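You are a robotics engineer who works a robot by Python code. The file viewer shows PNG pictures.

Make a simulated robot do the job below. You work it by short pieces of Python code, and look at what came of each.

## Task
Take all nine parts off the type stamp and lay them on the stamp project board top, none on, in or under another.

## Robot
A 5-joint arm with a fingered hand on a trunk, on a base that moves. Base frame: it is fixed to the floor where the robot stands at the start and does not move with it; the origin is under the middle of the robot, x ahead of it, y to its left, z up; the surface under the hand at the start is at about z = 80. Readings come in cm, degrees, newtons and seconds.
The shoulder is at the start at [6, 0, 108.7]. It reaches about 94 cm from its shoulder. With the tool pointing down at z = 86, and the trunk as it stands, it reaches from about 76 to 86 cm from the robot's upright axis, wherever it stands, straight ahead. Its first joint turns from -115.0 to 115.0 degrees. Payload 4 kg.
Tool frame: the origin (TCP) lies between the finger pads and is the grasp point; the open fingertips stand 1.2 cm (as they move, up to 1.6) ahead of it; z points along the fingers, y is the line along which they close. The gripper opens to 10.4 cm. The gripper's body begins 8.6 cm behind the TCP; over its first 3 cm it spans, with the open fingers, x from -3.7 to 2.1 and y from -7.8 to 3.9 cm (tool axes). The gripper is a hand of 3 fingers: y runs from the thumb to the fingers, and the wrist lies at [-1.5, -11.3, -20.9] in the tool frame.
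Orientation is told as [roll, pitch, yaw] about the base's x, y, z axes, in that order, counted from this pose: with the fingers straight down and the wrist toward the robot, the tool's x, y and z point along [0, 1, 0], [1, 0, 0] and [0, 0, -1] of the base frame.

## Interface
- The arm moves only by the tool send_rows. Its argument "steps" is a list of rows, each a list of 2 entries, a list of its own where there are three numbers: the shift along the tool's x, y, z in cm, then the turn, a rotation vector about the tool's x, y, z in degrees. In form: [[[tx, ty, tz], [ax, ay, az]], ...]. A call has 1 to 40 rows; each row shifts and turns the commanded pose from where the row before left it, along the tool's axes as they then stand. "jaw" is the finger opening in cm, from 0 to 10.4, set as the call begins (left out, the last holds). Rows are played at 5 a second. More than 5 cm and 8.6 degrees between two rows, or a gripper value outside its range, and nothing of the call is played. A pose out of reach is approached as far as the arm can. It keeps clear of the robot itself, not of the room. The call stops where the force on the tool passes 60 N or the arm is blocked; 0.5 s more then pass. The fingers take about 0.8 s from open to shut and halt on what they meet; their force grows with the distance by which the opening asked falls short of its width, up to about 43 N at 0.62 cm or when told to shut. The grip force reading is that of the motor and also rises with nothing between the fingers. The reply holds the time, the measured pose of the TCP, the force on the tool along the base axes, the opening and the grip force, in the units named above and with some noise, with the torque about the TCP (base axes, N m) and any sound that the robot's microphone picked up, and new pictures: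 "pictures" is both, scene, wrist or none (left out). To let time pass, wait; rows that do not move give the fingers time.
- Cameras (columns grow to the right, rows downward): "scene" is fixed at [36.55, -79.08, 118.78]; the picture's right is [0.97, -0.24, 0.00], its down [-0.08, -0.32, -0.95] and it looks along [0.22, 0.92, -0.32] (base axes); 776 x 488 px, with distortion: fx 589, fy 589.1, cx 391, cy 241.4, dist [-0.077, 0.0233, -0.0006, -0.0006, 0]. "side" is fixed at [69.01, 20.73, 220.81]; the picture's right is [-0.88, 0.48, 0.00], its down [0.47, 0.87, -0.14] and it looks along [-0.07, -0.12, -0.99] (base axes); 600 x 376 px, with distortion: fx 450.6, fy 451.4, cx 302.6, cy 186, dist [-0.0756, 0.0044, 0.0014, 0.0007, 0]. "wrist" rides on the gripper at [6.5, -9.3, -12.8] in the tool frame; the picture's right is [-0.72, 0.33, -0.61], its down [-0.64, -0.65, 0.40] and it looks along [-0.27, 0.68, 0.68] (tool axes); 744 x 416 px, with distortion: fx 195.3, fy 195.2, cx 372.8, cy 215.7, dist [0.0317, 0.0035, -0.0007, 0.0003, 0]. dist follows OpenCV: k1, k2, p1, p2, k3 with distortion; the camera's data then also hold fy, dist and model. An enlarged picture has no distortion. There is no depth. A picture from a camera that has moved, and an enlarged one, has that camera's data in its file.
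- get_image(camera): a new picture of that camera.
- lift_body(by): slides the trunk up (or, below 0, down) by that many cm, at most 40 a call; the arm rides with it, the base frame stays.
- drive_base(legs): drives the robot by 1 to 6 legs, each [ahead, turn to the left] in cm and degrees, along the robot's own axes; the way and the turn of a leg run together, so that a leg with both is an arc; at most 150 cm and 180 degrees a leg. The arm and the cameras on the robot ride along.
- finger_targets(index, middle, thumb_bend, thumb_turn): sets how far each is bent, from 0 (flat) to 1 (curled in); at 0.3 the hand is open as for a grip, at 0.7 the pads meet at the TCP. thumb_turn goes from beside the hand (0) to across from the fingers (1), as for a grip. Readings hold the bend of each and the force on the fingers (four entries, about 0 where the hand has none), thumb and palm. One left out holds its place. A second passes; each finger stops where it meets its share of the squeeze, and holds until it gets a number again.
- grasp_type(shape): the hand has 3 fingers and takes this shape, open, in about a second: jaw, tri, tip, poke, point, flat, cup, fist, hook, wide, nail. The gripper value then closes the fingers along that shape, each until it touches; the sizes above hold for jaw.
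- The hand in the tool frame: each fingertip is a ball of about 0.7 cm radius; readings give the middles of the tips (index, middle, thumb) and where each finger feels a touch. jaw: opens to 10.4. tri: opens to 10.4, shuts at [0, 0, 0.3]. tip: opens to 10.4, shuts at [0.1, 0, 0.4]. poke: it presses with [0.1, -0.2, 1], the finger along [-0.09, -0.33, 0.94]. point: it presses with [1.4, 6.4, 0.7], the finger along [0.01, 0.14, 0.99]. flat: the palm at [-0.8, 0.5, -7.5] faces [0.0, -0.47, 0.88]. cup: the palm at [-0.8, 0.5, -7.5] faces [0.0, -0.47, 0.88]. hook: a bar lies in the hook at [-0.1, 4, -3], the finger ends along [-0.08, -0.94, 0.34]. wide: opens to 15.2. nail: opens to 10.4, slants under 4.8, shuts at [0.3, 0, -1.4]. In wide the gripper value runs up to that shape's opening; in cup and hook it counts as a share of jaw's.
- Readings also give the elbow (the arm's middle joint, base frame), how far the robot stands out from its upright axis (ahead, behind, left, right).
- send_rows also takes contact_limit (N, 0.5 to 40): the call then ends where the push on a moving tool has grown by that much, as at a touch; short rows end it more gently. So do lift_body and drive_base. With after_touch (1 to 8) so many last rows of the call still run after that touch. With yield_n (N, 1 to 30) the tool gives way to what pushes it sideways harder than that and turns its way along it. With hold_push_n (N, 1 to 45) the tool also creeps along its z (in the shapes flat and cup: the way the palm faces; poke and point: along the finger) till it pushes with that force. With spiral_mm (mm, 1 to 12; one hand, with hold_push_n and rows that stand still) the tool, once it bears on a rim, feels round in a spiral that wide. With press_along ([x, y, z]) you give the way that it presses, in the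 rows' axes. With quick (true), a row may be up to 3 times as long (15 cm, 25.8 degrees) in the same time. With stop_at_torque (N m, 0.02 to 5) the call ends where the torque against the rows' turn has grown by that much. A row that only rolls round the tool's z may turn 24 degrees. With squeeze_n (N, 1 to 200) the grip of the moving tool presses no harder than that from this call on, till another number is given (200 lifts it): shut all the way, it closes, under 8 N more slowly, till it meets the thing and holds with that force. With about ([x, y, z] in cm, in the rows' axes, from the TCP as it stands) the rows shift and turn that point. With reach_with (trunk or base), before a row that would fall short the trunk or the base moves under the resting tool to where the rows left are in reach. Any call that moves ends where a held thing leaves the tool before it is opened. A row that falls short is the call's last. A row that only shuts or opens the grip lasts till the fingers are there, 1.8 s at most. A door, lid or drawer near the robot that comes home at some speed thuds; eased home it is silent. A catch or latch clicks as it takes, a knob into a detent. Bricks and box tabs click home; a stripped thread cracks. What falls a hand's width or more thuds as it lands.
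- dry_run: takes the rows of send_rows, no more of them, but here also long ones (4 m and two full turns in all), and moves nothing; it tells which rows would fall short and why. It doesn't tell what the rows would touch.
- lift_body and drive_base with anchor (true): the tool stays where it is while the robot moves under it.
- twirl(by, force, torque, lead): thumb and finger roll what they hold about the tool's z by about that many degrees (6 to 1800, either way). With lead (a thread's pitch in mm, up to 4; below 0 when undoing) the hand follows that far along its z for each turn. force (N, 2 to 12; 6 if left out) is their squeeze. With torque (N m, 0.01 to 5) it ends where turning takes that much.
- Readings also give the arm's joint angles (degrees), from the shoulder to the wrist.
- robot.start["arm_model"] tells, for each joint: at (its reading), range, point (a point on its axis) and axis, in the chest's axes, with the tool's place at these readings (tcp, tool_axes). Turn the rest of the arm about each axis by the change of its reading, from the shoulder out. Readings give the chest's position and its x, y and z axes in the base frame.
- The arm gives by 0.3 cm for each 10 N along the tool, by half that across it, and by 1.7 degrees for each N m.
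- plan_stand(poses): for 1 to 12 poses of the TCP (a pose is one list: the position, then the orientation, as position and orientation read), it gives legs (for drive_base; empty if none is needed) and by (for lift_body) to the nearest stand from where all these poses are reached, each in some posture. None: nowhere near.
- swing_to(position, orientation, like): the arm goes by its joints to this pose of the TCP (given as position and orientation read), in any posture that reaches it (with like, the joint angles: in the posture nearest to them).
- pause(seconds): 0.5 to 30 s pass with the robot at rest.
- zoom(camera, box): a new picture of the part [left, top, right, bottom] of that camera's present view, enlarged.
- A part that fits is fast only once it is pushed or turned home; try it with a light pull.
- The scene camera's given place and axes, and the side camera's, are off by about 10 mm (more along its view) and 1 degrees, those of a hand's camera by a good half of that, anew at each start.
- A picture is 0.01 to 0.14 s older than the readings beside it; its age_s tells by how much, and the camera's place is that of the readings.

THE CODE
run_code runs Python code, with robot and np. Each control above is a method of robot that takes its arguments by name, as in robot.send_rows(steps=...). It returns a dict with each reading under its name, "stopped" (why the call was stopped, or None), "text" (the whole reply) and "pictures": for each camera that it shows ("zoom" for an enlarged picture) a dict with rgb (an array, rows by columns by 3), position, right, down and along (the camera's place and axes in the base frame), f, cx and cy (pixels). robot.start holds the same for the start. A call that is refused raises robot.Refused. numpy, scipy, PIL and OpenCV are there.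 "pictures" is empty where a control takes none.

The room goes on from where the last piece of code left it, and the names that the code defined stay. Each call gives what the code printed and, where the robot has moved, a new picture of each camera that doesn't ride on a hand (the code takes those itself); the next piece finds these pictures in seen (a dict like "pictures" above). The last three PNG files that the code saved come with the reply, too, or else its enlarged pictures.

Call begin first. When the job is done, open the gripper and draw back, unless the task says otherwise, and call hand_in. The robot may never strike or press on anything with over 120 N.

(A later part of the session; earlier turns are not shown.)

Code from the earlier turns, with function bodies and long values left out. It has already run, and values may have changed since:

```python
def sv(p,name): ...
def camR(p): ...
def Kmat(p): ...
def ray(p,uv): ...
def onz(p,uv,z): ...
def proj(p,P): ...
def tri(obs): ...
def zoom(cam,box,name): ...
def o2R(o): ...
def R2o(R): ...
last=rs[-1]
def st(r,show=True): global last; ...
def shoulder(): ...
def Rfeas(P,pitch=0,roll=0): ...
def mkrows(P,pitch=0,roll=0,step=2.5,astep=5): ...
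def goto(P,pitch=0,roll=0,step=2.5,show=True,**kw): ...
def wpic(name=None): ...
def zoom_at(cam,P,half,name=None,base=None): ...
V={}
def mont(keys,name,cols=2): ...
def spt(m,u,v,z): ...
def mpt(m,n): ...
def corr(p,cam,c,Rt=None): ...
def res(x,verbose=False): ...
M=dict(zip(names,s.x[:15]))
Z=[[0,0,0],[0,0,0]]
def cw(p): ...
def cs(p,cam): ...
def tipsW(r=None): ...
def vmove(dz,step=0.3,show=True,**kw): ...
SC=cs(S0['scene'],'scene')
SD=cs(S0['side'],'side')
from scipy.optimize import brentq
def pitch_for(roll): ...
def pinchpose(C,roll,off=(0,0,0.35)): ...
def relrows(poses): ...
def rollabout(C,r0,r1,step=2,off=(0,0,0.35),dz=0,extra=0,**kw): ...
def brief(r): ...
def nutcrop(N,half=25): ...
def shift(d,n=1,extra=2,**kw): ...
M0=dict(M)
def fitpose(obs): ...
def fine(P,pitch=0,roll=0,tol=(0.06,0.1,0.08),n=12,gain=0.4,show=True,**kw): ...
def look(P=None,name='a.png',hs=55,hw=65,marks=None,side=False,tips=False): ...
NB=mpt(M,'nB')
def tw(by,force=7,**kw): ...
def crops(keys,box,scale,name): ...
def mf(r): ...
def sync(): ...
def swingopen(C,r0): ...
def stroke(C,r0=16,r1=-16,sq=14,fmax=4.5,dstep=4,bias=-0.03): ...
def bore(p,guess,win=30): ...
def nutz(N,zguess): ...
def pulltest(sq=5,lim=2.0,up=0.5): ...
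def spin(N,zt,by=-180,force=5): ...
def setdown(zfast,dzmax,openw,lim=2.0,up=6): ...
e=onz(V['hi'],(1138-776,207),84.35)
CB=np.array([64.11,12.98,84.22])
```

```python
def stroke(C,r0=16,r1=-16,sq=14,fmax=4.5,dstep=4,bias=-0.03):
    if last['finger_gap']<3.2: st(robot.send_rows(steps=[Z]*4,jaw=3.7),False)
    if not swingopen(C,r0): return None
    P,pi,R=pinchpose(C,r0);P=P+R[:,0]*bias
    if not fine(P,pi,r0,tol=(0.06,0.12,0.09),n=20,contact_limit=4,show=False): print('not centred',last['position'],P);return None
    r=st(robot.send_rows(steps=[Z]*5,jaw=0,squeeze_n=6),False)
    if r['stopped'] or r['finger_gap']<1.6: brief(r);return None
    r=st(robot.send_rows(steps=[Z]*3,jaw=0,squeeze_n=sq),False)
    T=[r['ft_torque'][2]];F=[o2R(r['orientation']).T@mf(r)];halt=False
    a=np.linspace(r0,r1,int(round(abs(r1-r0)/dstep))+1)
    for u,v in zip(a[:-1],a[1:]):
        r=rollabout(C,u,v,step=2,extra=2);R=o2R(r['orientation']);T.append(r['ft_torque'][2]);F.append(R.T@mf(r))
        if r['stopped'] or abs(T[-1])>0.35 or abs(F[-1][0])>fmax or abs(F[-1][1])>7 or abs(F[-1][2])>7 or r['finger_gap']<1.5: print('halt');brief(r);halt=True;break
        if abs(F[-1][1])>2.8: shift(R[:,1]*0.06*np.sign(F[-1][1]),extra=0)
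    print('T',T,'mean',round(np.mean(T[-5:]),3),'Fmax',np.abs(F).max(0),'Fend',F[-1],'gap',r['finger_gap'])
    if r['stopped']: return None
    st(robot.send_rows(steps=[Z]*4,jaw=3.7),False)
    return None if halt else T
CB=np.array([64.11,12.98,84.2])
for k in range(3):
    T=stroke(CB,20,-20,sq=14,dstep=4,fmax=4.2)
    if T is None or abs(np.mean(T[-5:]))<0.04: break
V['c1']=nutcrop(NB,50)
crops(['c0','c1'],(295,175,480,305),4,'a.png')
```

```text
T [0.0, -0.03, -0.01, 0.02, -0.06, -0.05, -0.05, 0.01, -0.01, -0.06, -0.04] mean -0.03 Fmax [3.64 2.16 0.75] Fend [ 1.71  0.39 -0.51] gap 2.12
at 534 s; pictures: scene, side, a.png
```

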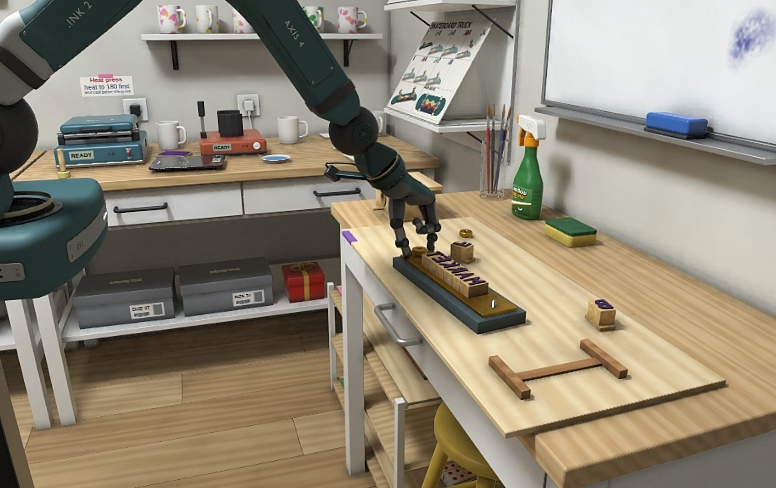

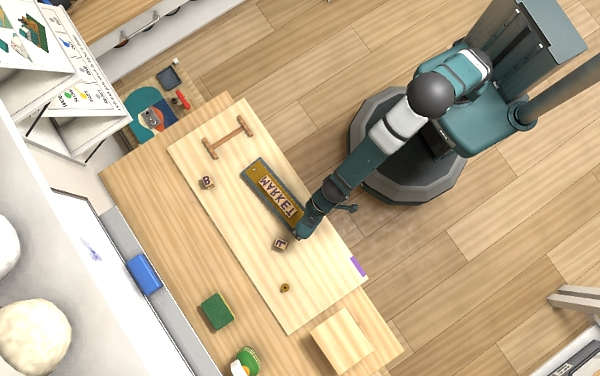

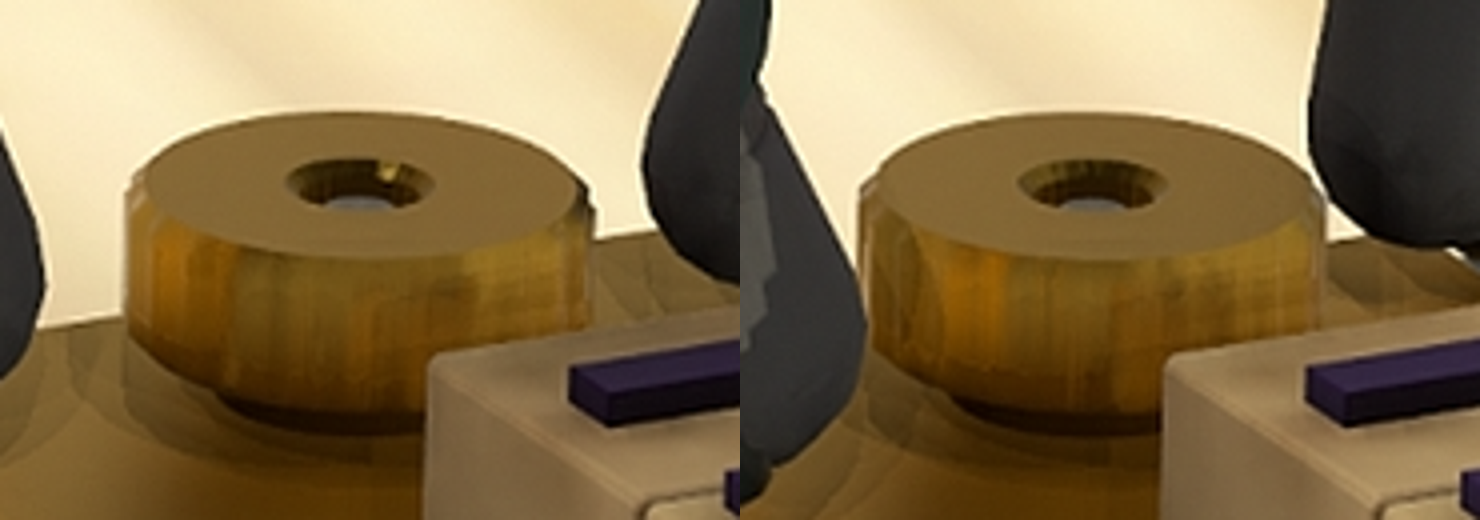

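```python
swingopen(CB,0)
CB=np.array([64.09,12.96,84.2])
print(nutz(CB,84.35))
zt=84.5
z,du,r=spin(CB,zt,-340,7)
for k in range(6):
    zt,du,r=spin(CB,max(z,84.5),-180,5);z=zt
    if abs(du)>9: break
    s=pulltest()
    if s!='held': break
V['c0']=V['nz'];nutz(CB,zt);V['c1']=V['nz']
mont(['c0','c1'],'a.png')
```

```text
(np.float64(84.39), np.float64(1.1))
twirl -339.0 11 None nut top 84.5 0.2 None
twirl -178.0 8 it turns too hard, or the strokes slip, at about 0.03 N m nut top 84.57 0.3 None
  pull dz 0.05 F [ 0.91 -0.5  -0.25] gap 2.1 stopped in row 4: the force on the tool changed by as much a
twirl -178.0 7 None nut top 84.64 0.3 None
  pull dz 0.03 F [ 0.09 -0.28 -0.19] gap 2.12 stopped in row 4: the force on the tool changed by as much a
twirl -178.0 7 None nut top 84.69 0.4 None
  pull dz 0.03 F [-0.09 -0.15 -0.01] gap 2.26 stopped in row 3: the force on the tool changed by as much a
twirl -178.0 6 None nut top 84.71 0.4 None
  pull dz 0.45 F [ 0.36 -0.05  0.02] gap 1.96
at 658 s; pictures: scene, side, a.png
```

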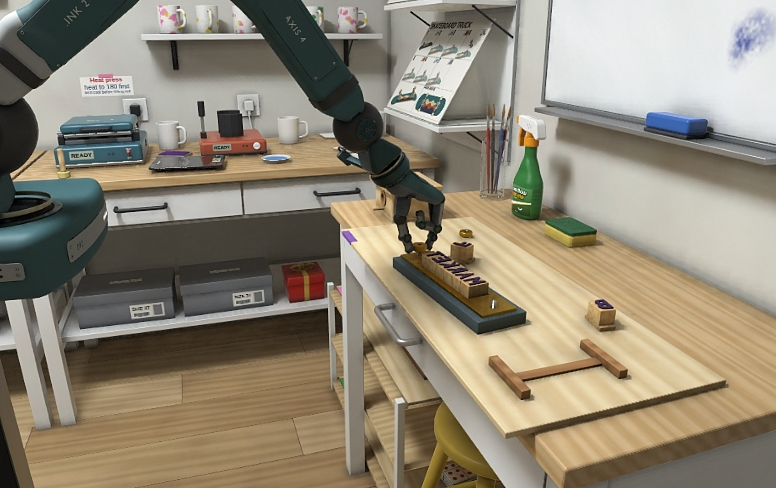

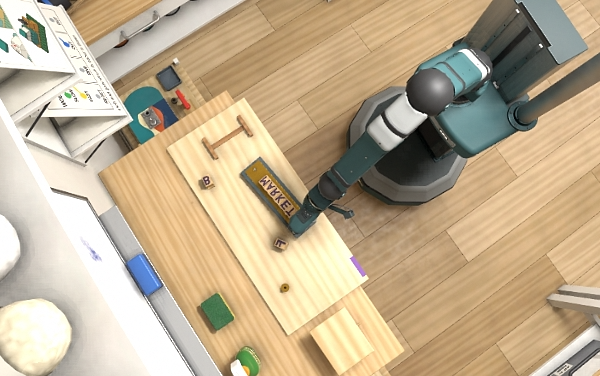

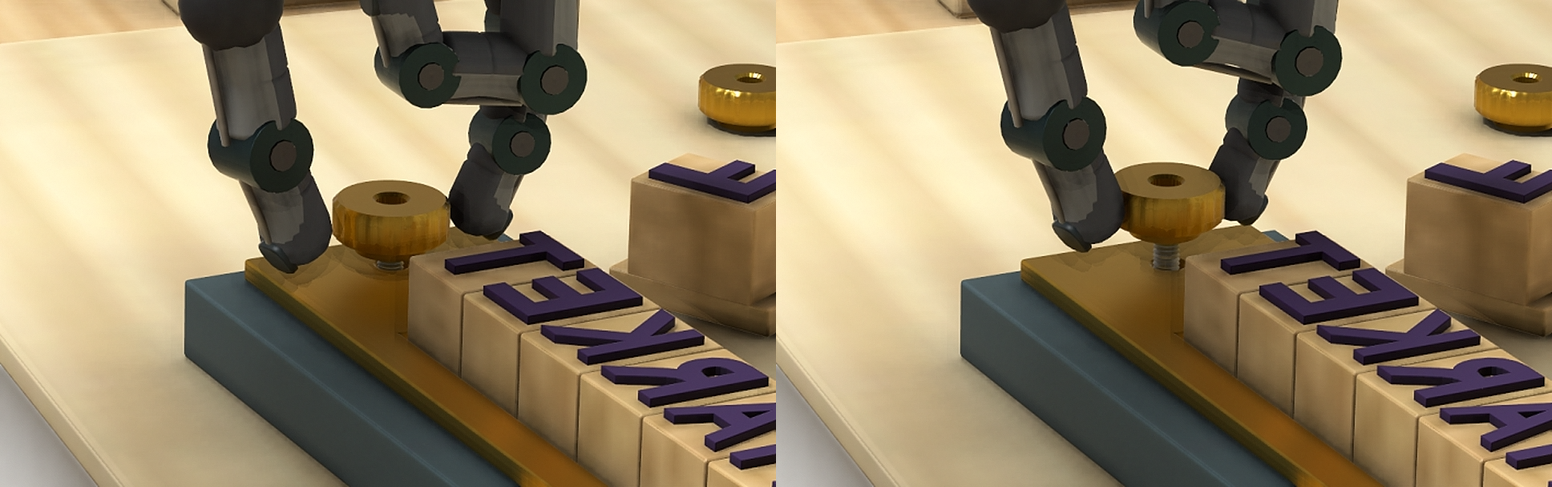

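```python
r=vmove(1.5,0.25,contact_limit=2.5)
if not r['stopped']:
    sync();goto([64.1,13,91],step=1.5)
    goto([76.5,33,91]);goto([76.5,33,84],step=1.2)
    if last['finger_gap']>1.6:
        r=setdown(82.8,1.1,3.6)
        look(np.array(last['position']))
        if r['stopped']:
            vmove(2,0.4);goto([76.5,33,92])
```

```text
t 659.4 P [64.15, 12.9, 86.75] O [0.1, -0.1, 11.0] F [-0.8, -0.1, -1.4] gap 2.05 ff 4.9 stop None
t 660.5 P [64.01, 13.01, 90.68] O [-0.1, -0.2, 11.4] F [0.3, -0.1, -0.7] gap 2.07 ff 5.0 stop None
t 663.1 P [76.36, 33.09, 91.16] O [-0.2, 0.1, 24.2] F [-0.5, -1.0, 0.3] gap 2.07 ff 4.9 stop None
t 664.6 P [76.49, 33.2, 84.15] O [0.1, 0.1, 23.9] F [-0.3, -0.2, 0.3] gap 1.97 ff 5.0 stop None
P [76.47, 32.97, 82.16] O [0.1, 0.1, 23.9] F [0.0, -0.7, 0.6] T [0.03, 0.02, 0.05] ff [6.0, 0.1, 0.0, 0.1, 5.1, 0.1] tips [0.02, 1.69, 0.48] [-0.07, -1.89, 0.33] touch [[-0.02, 1.3, 0.49], None, [-0.15, -1.33, 0.31]] stopped in row 10: the force on the tool changed by as much as was asked; the commanded pose now lies on the row's line, as far along as the tool got
t 671.4 P [76.51, 33.09, 84.02] O [0.1, 0.1, 23.9] F [0.3, -0.5, 0.2] gap 3.61 ff 0.1 stop None
t 672.6 P [76.56, 32.82, 92.19] O [-0.1, -0.2, 24.0] F [1.1, -0.6, -0.2] gap 3.61 ff 0.2 stop None
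at 673 s; pictures: scene, side, a.png
```

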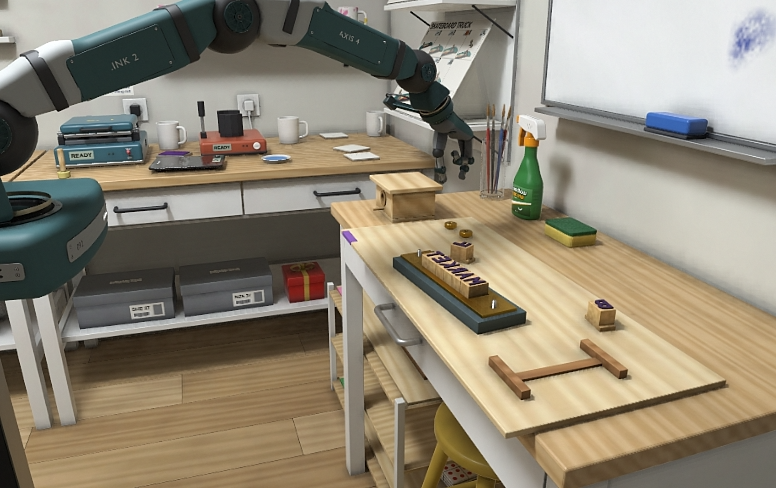

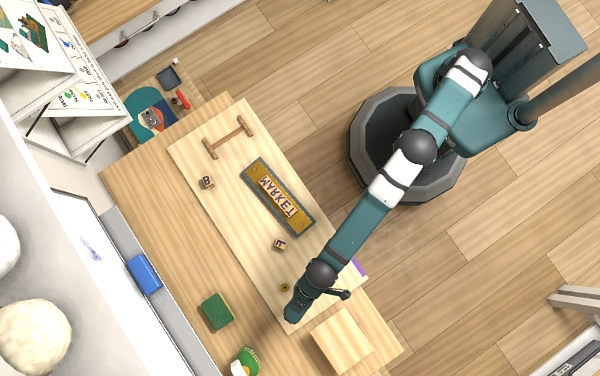

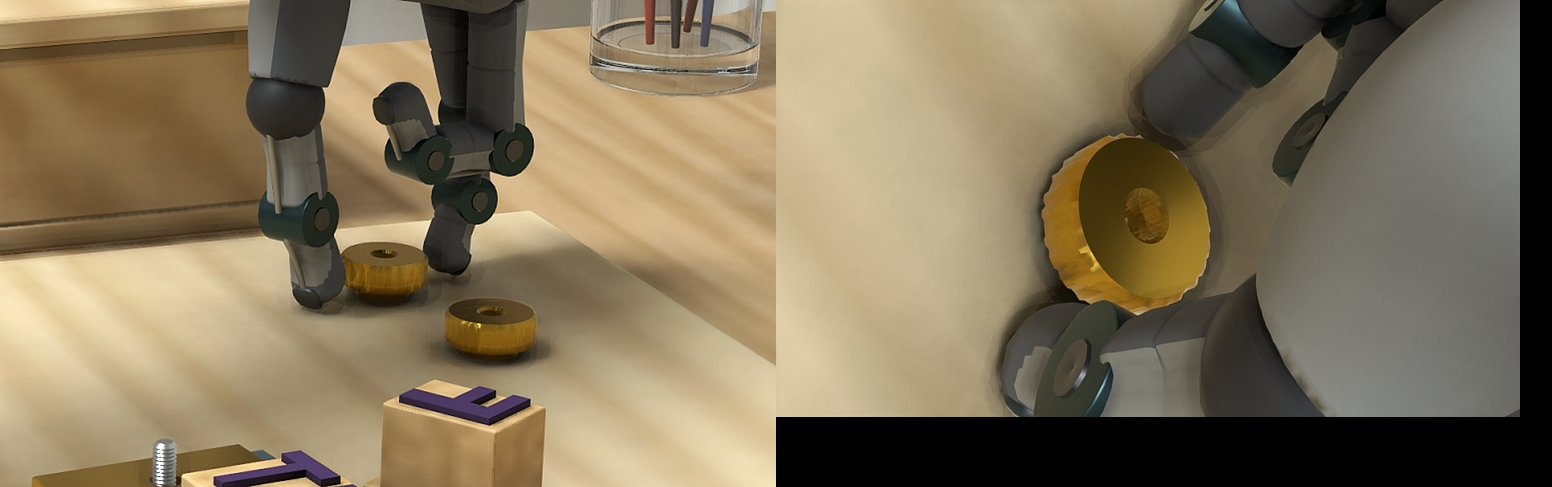

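```python
goto([70,10,93]);st(robot.grasp_type(shape='jaw'))
G0=spt(M,0,-10.3,82.2);G1=spt(M0,0,-10.3,82.2)
P,pi,R=pinchpose(G0,-23);print(P,R2o(R))
goto(P+[0,0,7],pi,-23);goto(P+[0,0,3],pi,-23,step=1,contact_limit=3);fine(P+[0,0,2.6],pi,-23,tol=0.15)
look(G0+[0,0,1.5],hs=70,hw=110,marks=[G0])
```

```text
t 675.1 P [70.15, 10.13, 92.97] O [0.0, 0.0, 7.5] F [-0.5, -0.2, 0.0] gap 3.61 ff 0.1 stop None
t 676.0 P [70.16, 10.11, 92.94] O [0.0, 0.1, 7.5] F [-0.4, -0.1, -0.2] gap 9.83 ff 0.0 stop None
[68.62 -7.96 82.54] [-14.33   0.    11.  ]
t 678.1 P [68.58, -8.06, 89.25] O [-14.5, 0.2, 11.1] F [-0.7, -0.8, -0.1] gap 9.72 ff 0.0 stop None
t 680.1 P [68.88, -7.96, 85.91] O [-14.6, -0.2, 11.2] F [-0.1, 0.1, -0.6] gap 9.72 ff 0.1 stop None
fine 1 True [68.6, -7.84, 85.06] [-14.6, -0.1, 11.2]
at 683 s; pictures: scene, side, a.png
```

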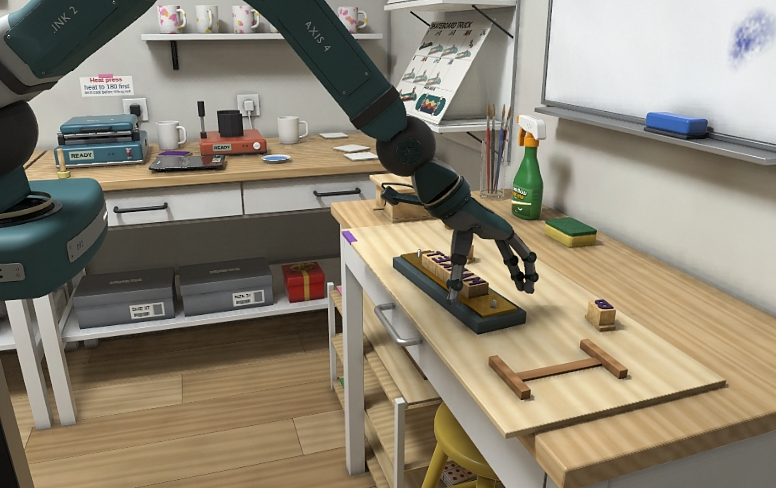

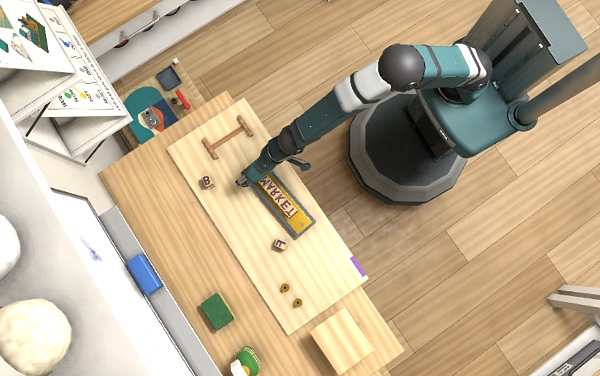

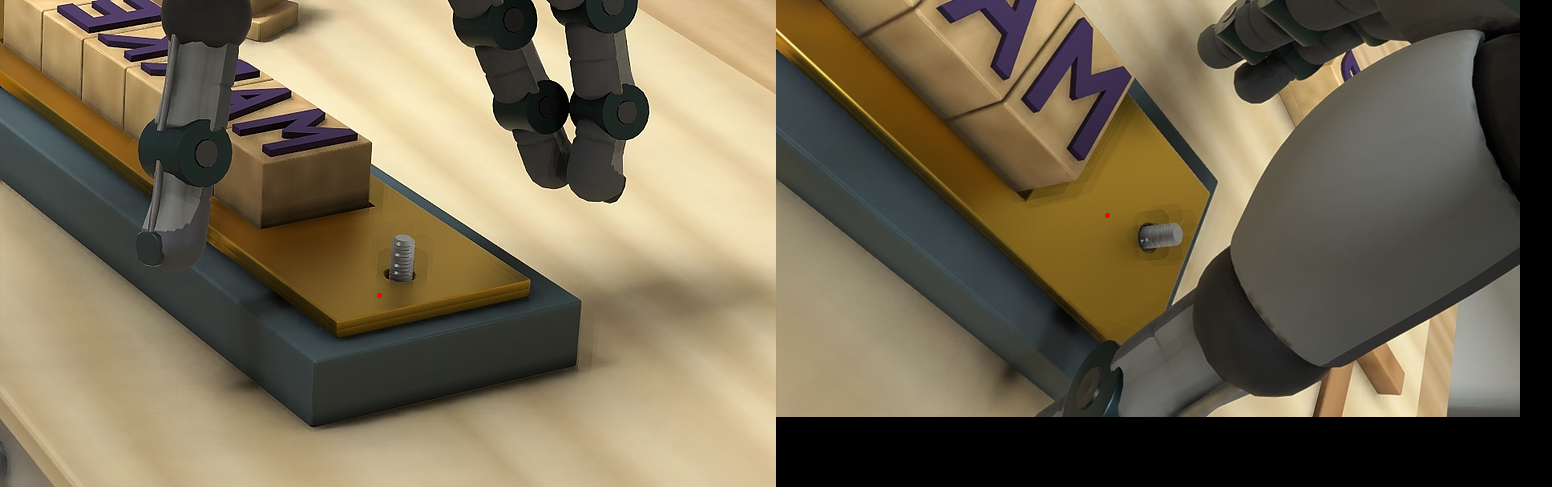

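```python
G0[2]=82.1;G1[2]=82.1
P,pi,R=pinchpose(G0,-23)
r=goto(P,pi,-23,step=0.3,contact_limit=3)
if not r['stopped']:
    r=st(robot.send_rows(steps=[Z]*6,jaw=0,squeeze_n=9),False);brief(r);print(r['finger_gap'])
    if r['finger_gap']>7:
        ps=[]
        for t in np.linspace(0,1,21):
            P,pi,R=pinchpose(G0+(G1-G0)*t,-23+9*t);ps.append((P,R))
        r=st(robot.send_rows(steps=relrows(ps)+[Z]*2,contact_limit=15),False);brief(r)
        st(robot.send_rows(steps=[Z]*4,jaw=10.0),False);sync()
        vmove(5,0.6,contact_limit=4)
        goto([70,-15,95]);st(robot.pause(seconds=0.5),False)
V['s1']=cs(zoom_at('scene',[65.5,1,83],75,base=SC),'scene')
V['d1']=cs(zoom_at('side',[65.5,3,83],72,base=SD),'side')
V['ww']=cw(wpic())
V['w1']=cw(zoom_at('wrist',[66,-7,83.5],90,base=V['ww']))
mont(['s1','d1','w1'],'a.png')
```

```text
t 687.1 P [68.59, -8.04, 82.41] O [-14.0, 0.1, 10.6] F [-0.1, 0.3, 0.6] gap 9.72 ff 0.0 stop None
P [68.55, -8.0, 82.46] O [-14.0, 0.0, 10.6] F [-0.2, -0.08, 0.07] T [0.03, -0.01, 0.05] ff [5.8, 2.4, 0.0, 0.0, 9.3, 0.0] tips [0.52, 4.53, 0.41] [-0.03, -4.48, 0.27] touch [[0.59, 4.02, 0.41], [-1.11, 4.08, 0.36], [0.01, -3.99, 0.31]] None
7.57
P [66.14, -7.08, 82.54] O [-8.3, -0.4, 3.5] F [5.67, -5.68, -0.28] T [-0.09, 0.05, 0.0] ff [8.0, 4.6, 0.0, 0.1, 7.3, 0.0] tips [0.45, 4.59, 0.45] [-0.13, -4.28, 0.39] touch [[0.52, 4.24, 0.33], [-1.26, 4.32, 0.34], [0.03, -3.81, 0.29]] None
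t 703.1 P [65.64, -7.06, 87.42] O [-8.2, 0.0, 3.5] F [-0.2, 0.7, -0.4] gap 9.53 ff 0.0 stop None
t 704.7 P [70.18, -14.92, 95.2] O [0.1, -0.1, -14.5] F [-0.6, 0.0, 0.8] gap 9.53 ff 0.1 stop None
at 705 s; pictures: scene, side, a.png
```

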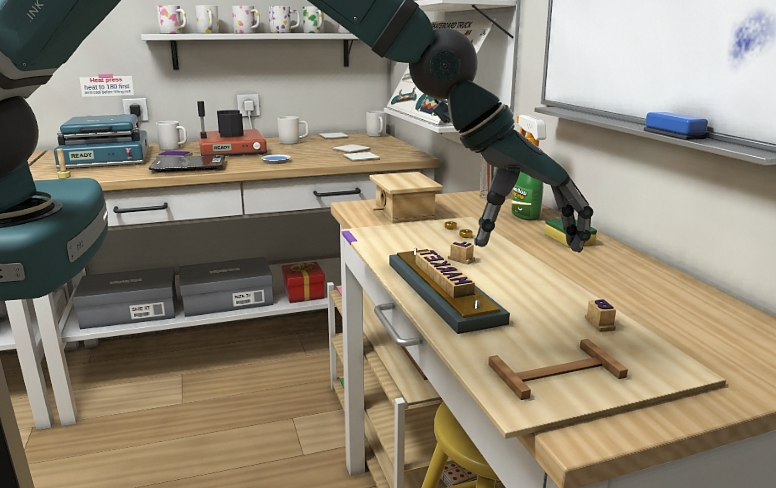

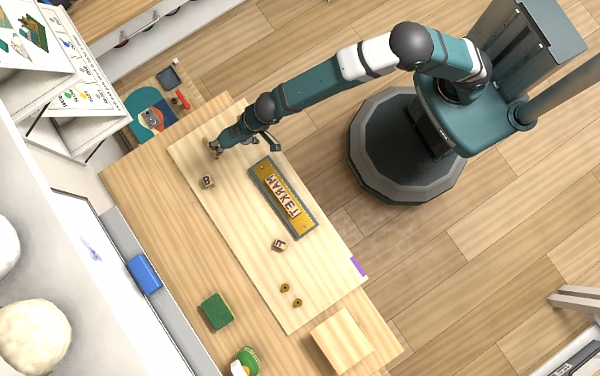

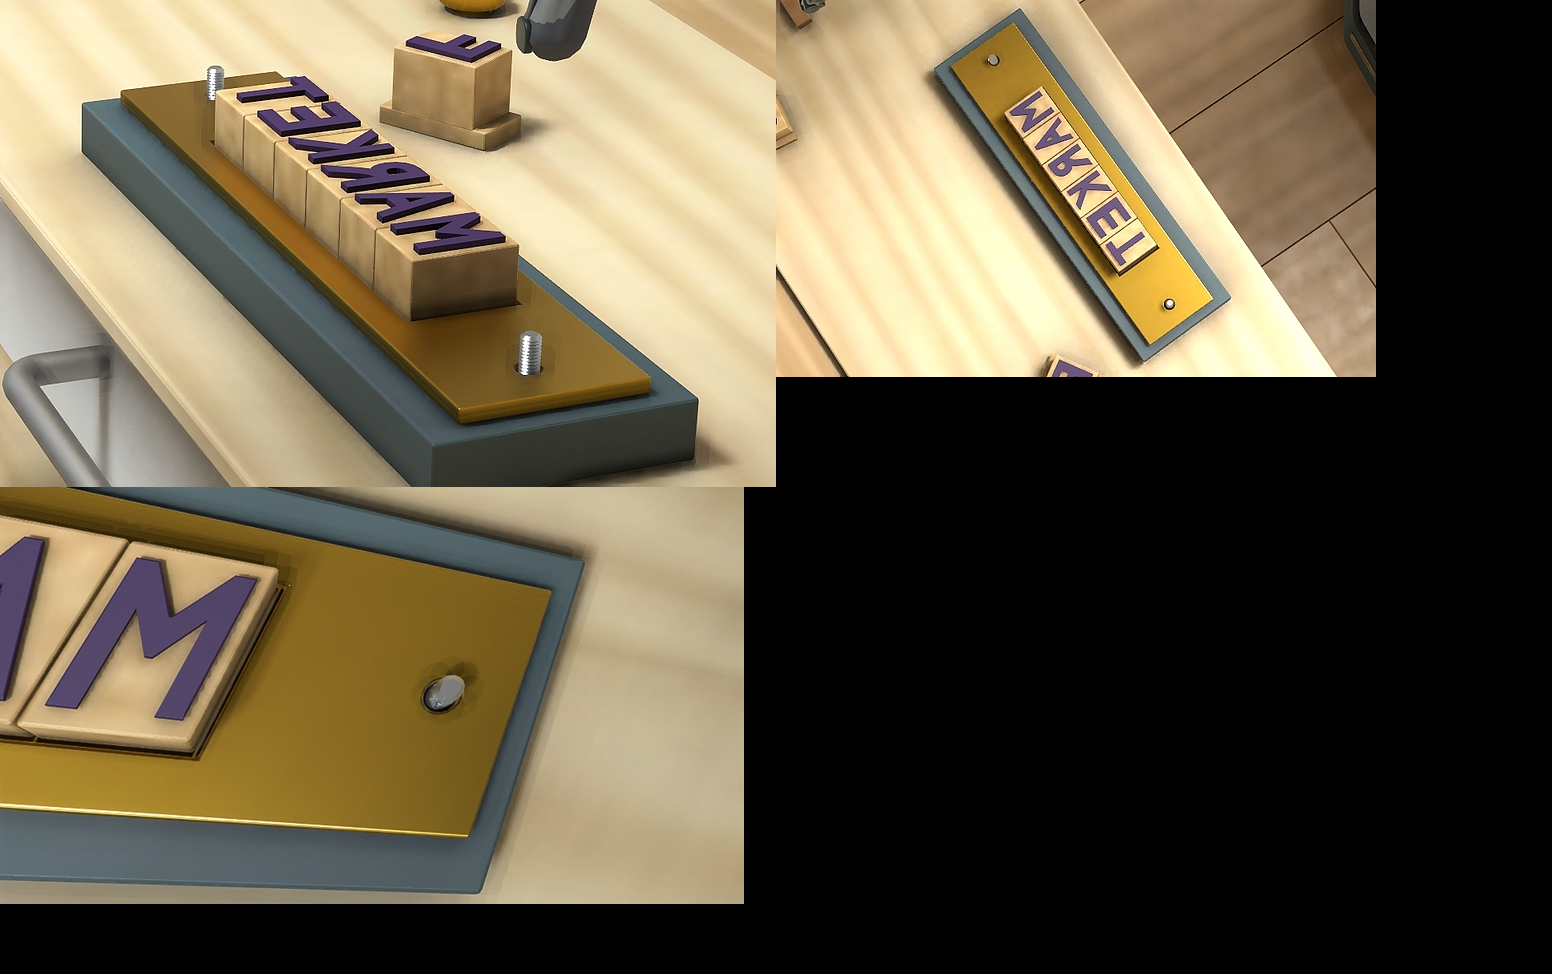

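```python
fitpose({'s1':((0,0),dict(pA0=(461,410),pA1=(651,378),bA0=(432,447),bA1=(698,400),bB0=(82,103),pB0=(121,91),pB1=(280,71))),
'd1':((776,0),dict(bA0=(1020,9),bA1=(935,69),bB0=(1231,298),bB1=(1145,361),pA0=(1012,23),pA1=(951,65),pB0=(1213,300),pB1=(1151,344))),
'w1':((0,487),dict(pA0=(470,836),pA1=(552,590),bA1=(585,561),bA0=(481,891)))})
V['e']=cs(zoom_at('scene',spt(M,-2,-11,83),30,base=SC),'scene');sv(V['e'],'a.png')
print(proj(V['e'],[spt(M,-2.86,-12.72,z) for z in (83.14,82.74,82.64)]))
```

```text
s1 [[1.4, 1.6], [1.4, 0.9], [3.7, -0.6], [2.0, -0.1], [1.3, -0.1], [-0.2, 1.1], [-4.3, 1.2]]
d1 [[-0.0, -0.9], [-1.4, -0.3], [-1.2, -1.1], [-2.3, -0.7], [0.8, -0.6], [-0.7, 1.3], [-0.5, -2.3], [-1.6, -0.4]]
w1 [[-2.8, -0.3], [-2.6, 0.5], [-1.7, 0.3], [-3.4, 1.9]]
pose [65.06  2.58  7.35] moved [ 0.23 -0.68  1.7 ] [66.49 -8.47 84.35] [63.64 13.63 84.35]
[[384.39 313.52]
 [382.74 347.52]
 [382.33 356.  ]]
at 705 s; pictures: a.png
```

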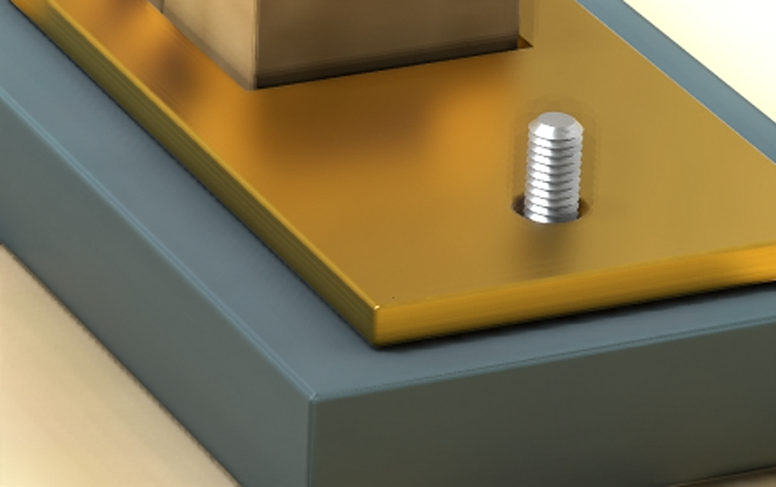

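```python
def roll_for(C,yaw,off=(0,0,0.35)):
    f=lambda ro:R2o(pinchpose(C,ro,off)[2])[2]-yaw
    return brentq(f,-50,50)
CP=spt(M,0,0,83.62);OFFP=(-0.12,0,0.35)
ro=roll_for(CP,M['yaw'],OFFP);P,pi,R=pinchpose(CP,ro,OFFP);print(ro,P,R2o(R))
sync();goto(P+[0,0,7],pi,ro,jaw=6.7);goto(P+[0,0,1.2],pi,ro,step=0.8,contact_limit=3)
goto(P+[0,0,0.15],pi,ro,step=0.2,contact_limit=3);fine(P+[0,0,0.05],pi,ro,contact_limit=3,tol=(0.08,0.08,0.07),n=16)
brief(last)
look(CP,hs=50,hw=90,tips=True,name='a.png')
r=st(robot.send_rows(steps=[Z]*6,jaw=0,squeeze_n=3),False);brief(r);print(r['finger_gap'],r['fingertips'])
look(CP,hs=50,hw=90,name='b.png')
```

```text
-7.225527951129967 [65.04  2.72 83.96] [-4.36  0.    7.35]
t 707.4 P [64.83, 2.73, 90.84] O [-4.3, 0.0, 7.4] F [0.0, 0.1, 0.3] gap 6.92 ff 0.1 stop None
t 710.0 P [65.28, 2.72, 85.15] O [-4.4, 0.0, 7.3] F [-0.6, -0.5, -0.1] gap 6.92 ff 0.0 stop None
t 711.6 P [65.07, 2.79, 84.2] O [-4.3, 0.0, 7.4] F [-0.3, -0.4, 0.1] gap 6.92 ff 0.1 stop None
fine 5 True [65.06, 2.71, 84.05] [-4.3, 0.1, 7.3]
P [65.06, 2.71, 84.05] O [-4.3, 0.1, 7.3] F [0.09, 0.57, -0.27] T [-0.03, 0.0, 0.01] ff [0.0, 0.0, 0.0, 0.1, 0.1, 0.0] tips [0.58, 4.12, 0.42] [0.01, -4.21, 0.29] touch None None
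P [64.97, 2.78, 84.11] O [-4.4, -0.1, 7.3] F [0.53, 0.05, 0.95] T [-0.01, -0.01, -0.01] ff [0.8, 1.9, 0.1, 0.0, 1.7, 0.1] tips [0.59, 3.31, 0.42] [-0.01, -3.32, 0.25] touch [[0.64, 2.84, 0.71], [-1.1, 2.87, 0.9], [0.0, -2.92, 0.81]] None
5.17 [[0.59, 3.31, 0.42], [-1.13, 3.15, 0.43], [-0.01, -3.32, 0.25]]
at 720 s; pictures: scene, side, a.png, b.png
```

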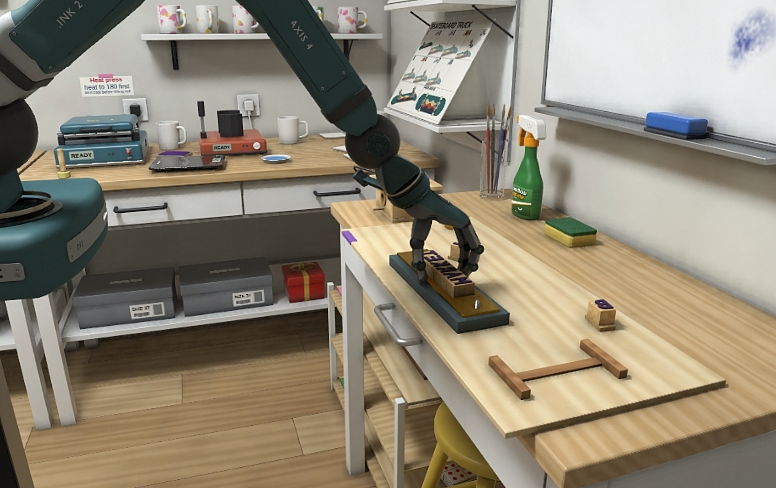

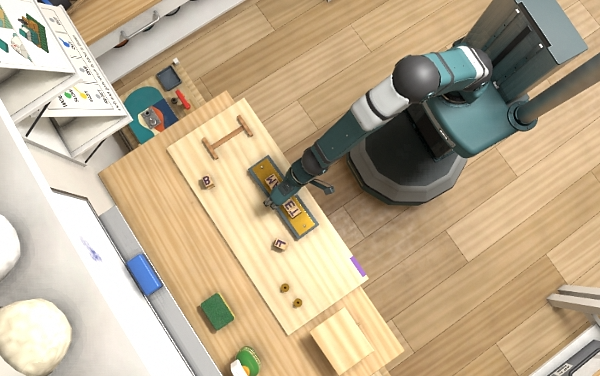

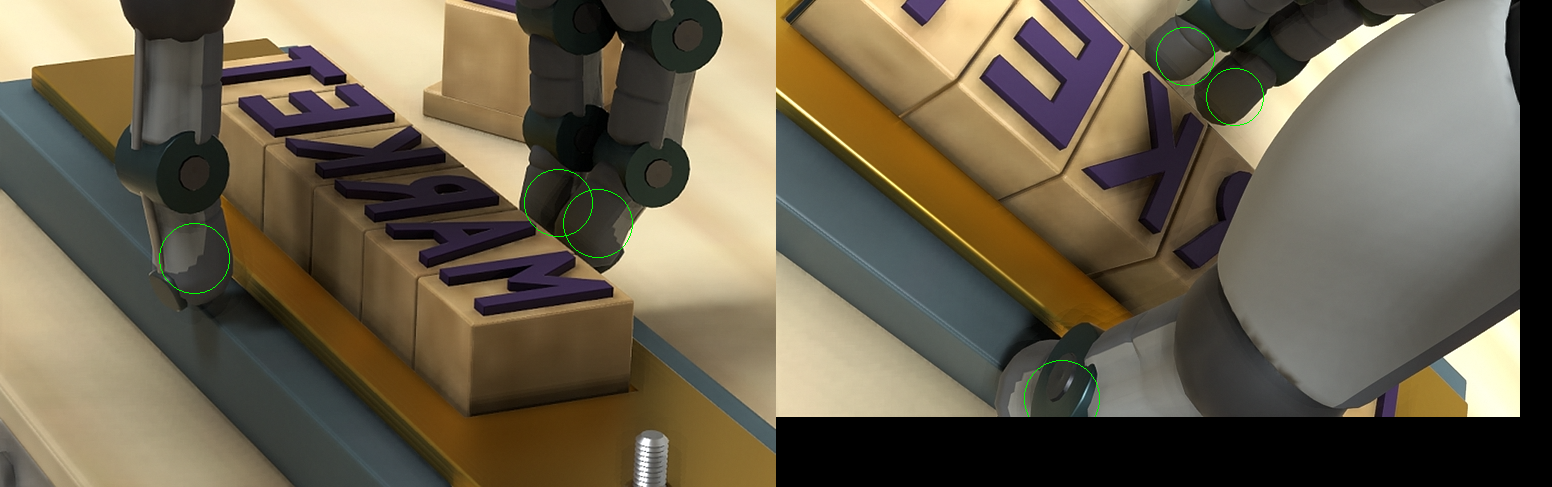

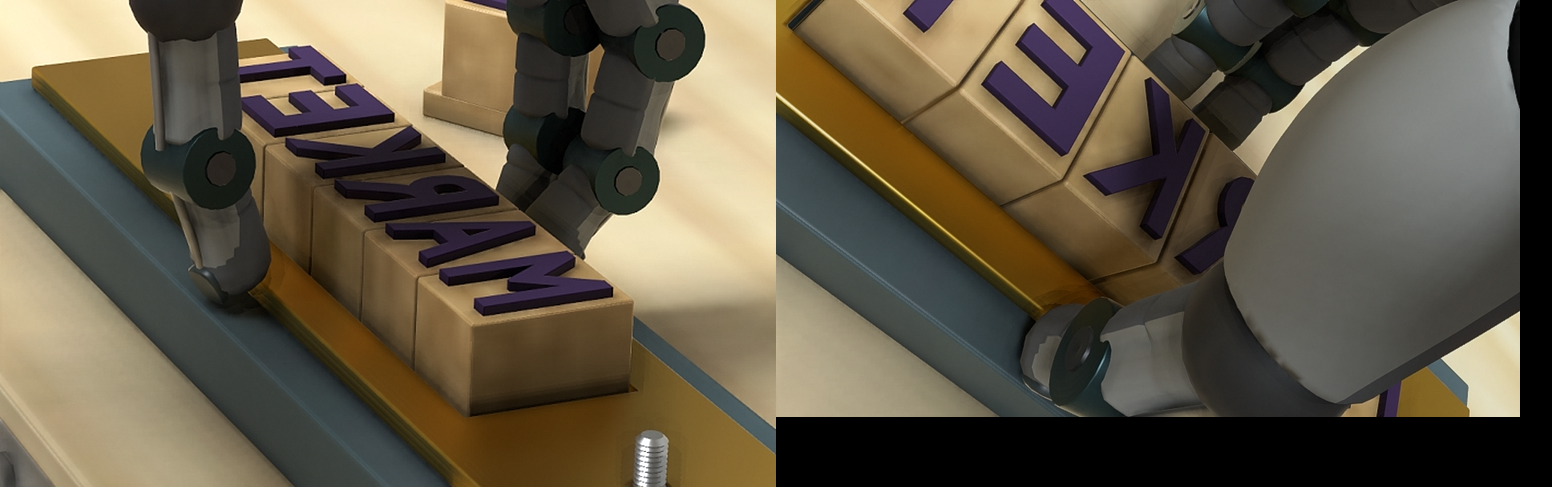

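```python
r=st(robot.send_rows(steps=[Z]*4,jaw=6.1),False);brief(r);print(r['finger_gap'])
r=st(robot.send_rows(steps=[Z]*8,hold_push_n=4),False);brief(r);print(r['finger_gap'])
r=st(robot.send_rows(steps=[Z]*8,jaw=0,squeeze_n=6,hold_push_n=4),False);brief(r);print(r['finger_gap'],r['fingertips'])
look(CP,hs=50,hw=90,name='b.png')
```

```text
P [65.06, 2.77, 84.02] O [-4.2, -0.1, 7.2] F [0.5, -0.03, 0.82] T [0.0, 0.0, -0.01] ff [0.0, 0.0, 0.0, 0.1, 0.1, 0.0] tips [0.61, 3.8, 0.4] [0.07, -3.75, 0.34] touch None None
6.25
P [65.16, 2.85, 83.83] O [-4.4, -0.4, 7.4] F [-0.38, -0.16, 2.89] T [-0.02, -0.13, -0.03] ff [0.1, 3.4, 0.0, 0.0, 0.1, 0.0] tips [0.61, 3.8, 0.4] [0.07, -3.75, 0.34] touch [None, [-0.75, 3.6, 1.23], None] None
6.1
P [65.17, 2.86, 83.85] O [-4.3, -0.1, 7.4] F [1.0, -0.17, 4.52] T [0.0, 0.04, 0.03] ff [3.4, 1.2, 0.0, 0.0, 4.1, 0.0] tips [0.6, 3.7, 0.38] [-0.05, -3.75, 0.25] touch [[0.87, 3.94, 1.18], [-1.04, 2.82, 0.7], [-0.02, -4.13, 1.1]] None
5.81 [[0.6, 3.7, 0.38], [-1.09, 3.26, 0.29], [-0.05, -3.75, 0.25]]
at 725 s; pictures: scene, side, b.png
```

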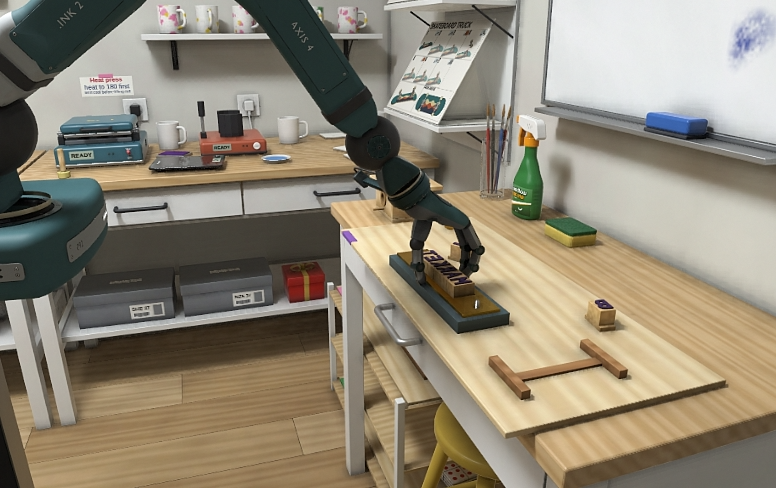

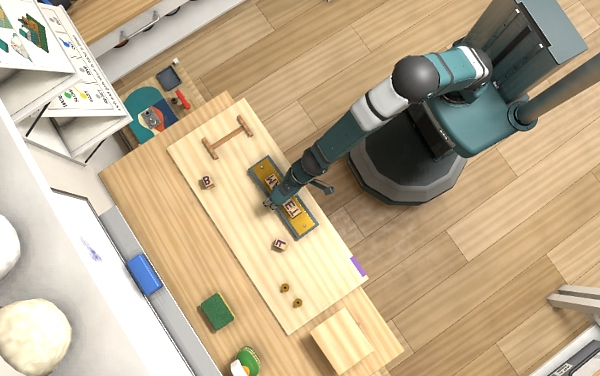

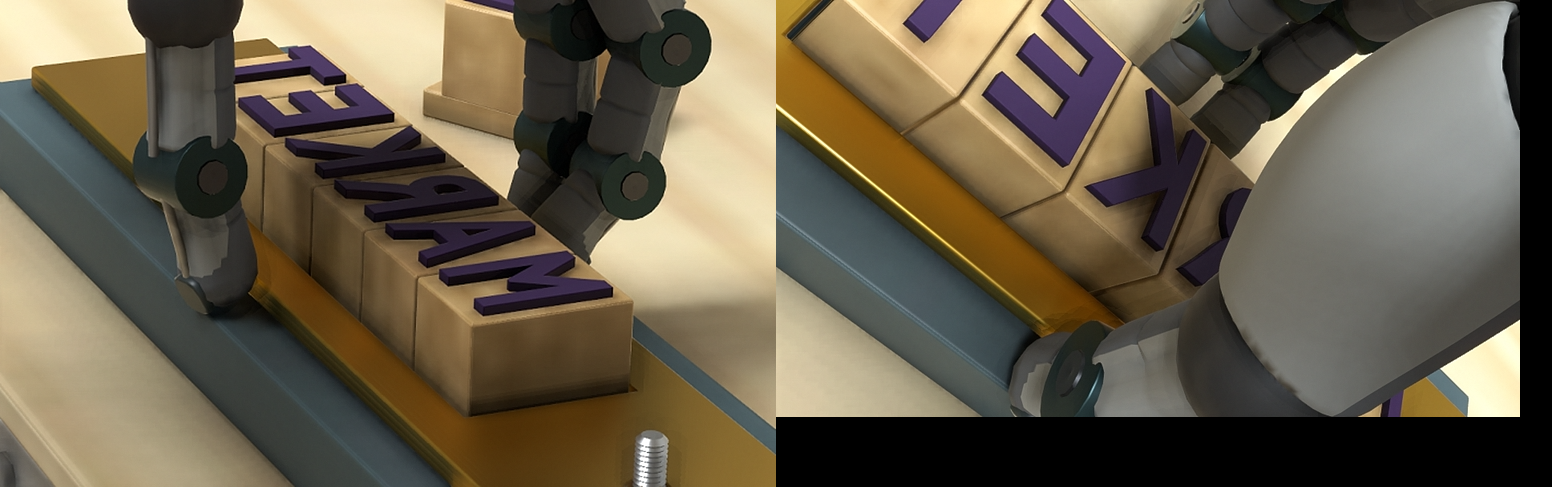

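```python
r=st(robot.send_rows(steps=[Z]*3,jaw=6.3),False)
vmove(0.35,0.1,show=False)
fine([65.03,2.72,84.2],pi,ro,contact_limit=3,tol=(0.07,0.06,0.1),n=16)
r=st(robot.send_rows(steps=[Z]*4,jaw=5.45),False);brief(r);print(r['finger_gap'],r['fingertips'])
r=st(robot.send_rows(steps=[Z]*10,hold_push_n=5),False);brief(r);print(r['finger_gap'],r['fingertips'])
r=st(robot.send_rows(steps=[Z]*8,jaw=0,squeeze_n=8,hold_push_n=5),False);brief(r);print(r['finger_gap'],r['fingertips'])
look(CP,hs=50,hw=90,name='b.png')
```

```text
fine 6 True [64.98, 2.69, 84.3] [-4.5, 0.1, 7.8]
P [64.98, 2.69, 84.31] O [-4.5, 0.1, 7.8] F [0.15, -0.05, 0.01] T [-0.01, 0.01, -0.01] ff [0.2, 0.0, 0.0, 0.0, 0.1, 0.0] tips [0.61, 3.4, 0.32] [-0.05, -3.51, 0.29] touch None None
5.43 [[0.61, 3.4, 0.32], [-1.11, 3.43, 0.44], [-0.05, -3.51, 0.29]]
P [64.97, 2.66, 84.02] O [-4.6, -0.3, 7.7] F [0.1, 0.41, 4.43] T [0.03, -0.05, 0.02] ff [4.2, 1.1, 0.1, 0.1, 2.3, 0.1] tips [0.65, 3.24, 0.42] [0.03, -3.44, 0.23] touch [[0.69, 3.13, 0.88], [-1.09, 2.76, 0.85], [-0.05, -2.91, 0.68]] None
5.17 [[0.65, 3.24, 0.42], [-1.08, 3.31, 0.37], [0.03, -3.44, 0.23]]
P [64.96, 2.69, 84.07] O [-4.5, -0.3, 7.7] F [1.27, 0.46, 5.12] T [-0.01, -0.03, -0.01] ff [4.2, 1.9, 0.1, 0.0, 4.5, 0.0] tips [0.65, 3.24, 0.42] [-0.04, -3.25, 0.33] touch [[0.67, 2.89, 0.7], [-0.99, 2.79, 0.87], [-0.06, -2.87, 0.86]] None
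4.98 [[0.65, 3.24, 0.42], [-1.08, 3.23, 0.32], [-0.04, -3.25, 0.33]]
at 740 s; pictures: scene, side, b.png
```

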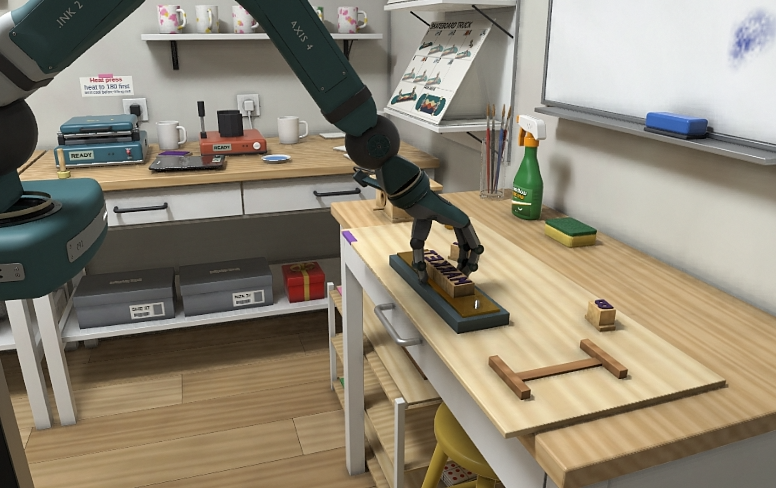

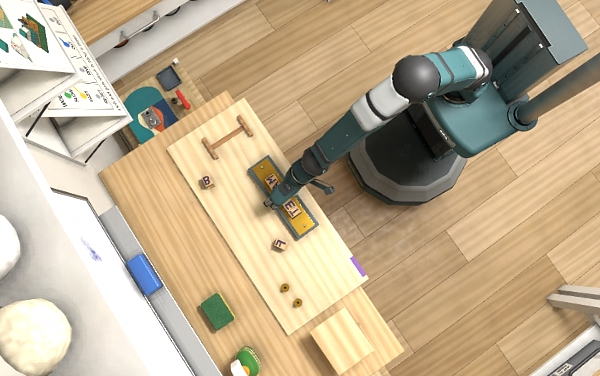

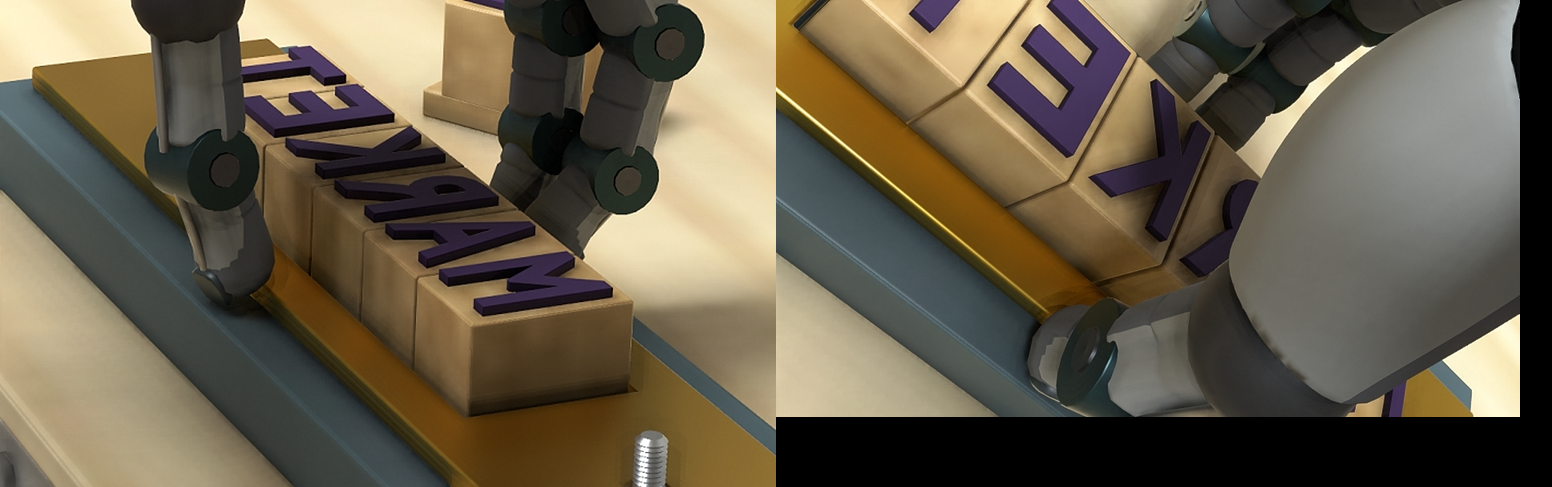

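```python
def touches(r):
    out=[]
    for t,c in zip(r.get('touch') or [None]*3,r['fingertips']):
        out.append(None if t is None else (np.round(np.array(t)-c,2).tolist()))
    return out
r=st(robot.send_rows(steps=[Z]*4,jaw=6.9),False)
ok=fine([65.03,2.72,83.9],pi,ro,contact_limit=3,tol=(0.08,0.09,0.03),n=25);brief(last)
r=st(robot.send_rows(steps=[Z]*8,jaw=0,squeeze_n=6),False);brief(r);print(r['finger_gap'],r['fingertips'],touches(r))
look(CP,hs=50,hw=90,name='b.png')
```

```text
stopped in row 1: the held thing left the tool; the commanded pose is now the measured one
fine 5 False [65.06, 2.82, 83.97] [-4.2, 0.5, 7.4]
P [65.06, 2.82, 83.97] O [-4.2, 0.5, 7.4] F [-0.1, -0.3, 0.0] T [0.0, 0.0, -0.01] ff [0.0, 0.1, 0.0, 0.0, 0.0, 0.1] tips [0.59, 4.08, 0.39] [-0.03, -4.33, 0.24] touch None stopped in row 1: the held thing left the tool; the commanded pose is now the measured one
P [65.07, 2.81, 84.01] O [-4.2, 0.6, 7.3] F [0.13, 0.19, 0.93] T [-0.03, 0.02, -0.06] ff [3.9, 0.2, 0.0, 0.1, 4.9, 0.1] tips [0.67, 3.81, 0.45] [0.04, -3.16, 0.33] touch [[1.0, 4.01, 1.24], None, [0.04, -2.76, 0.69]] None
5.49 [[0.67, 3.81, 0.45], [-1.11, 3.57, 0.38], [0.04, -3.16, 0.33]] [[0.33, 0.2, 0.79], None, [0.0, 0.4, 0.36]]
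at 752 s; pictures: scene, side, b.png
```

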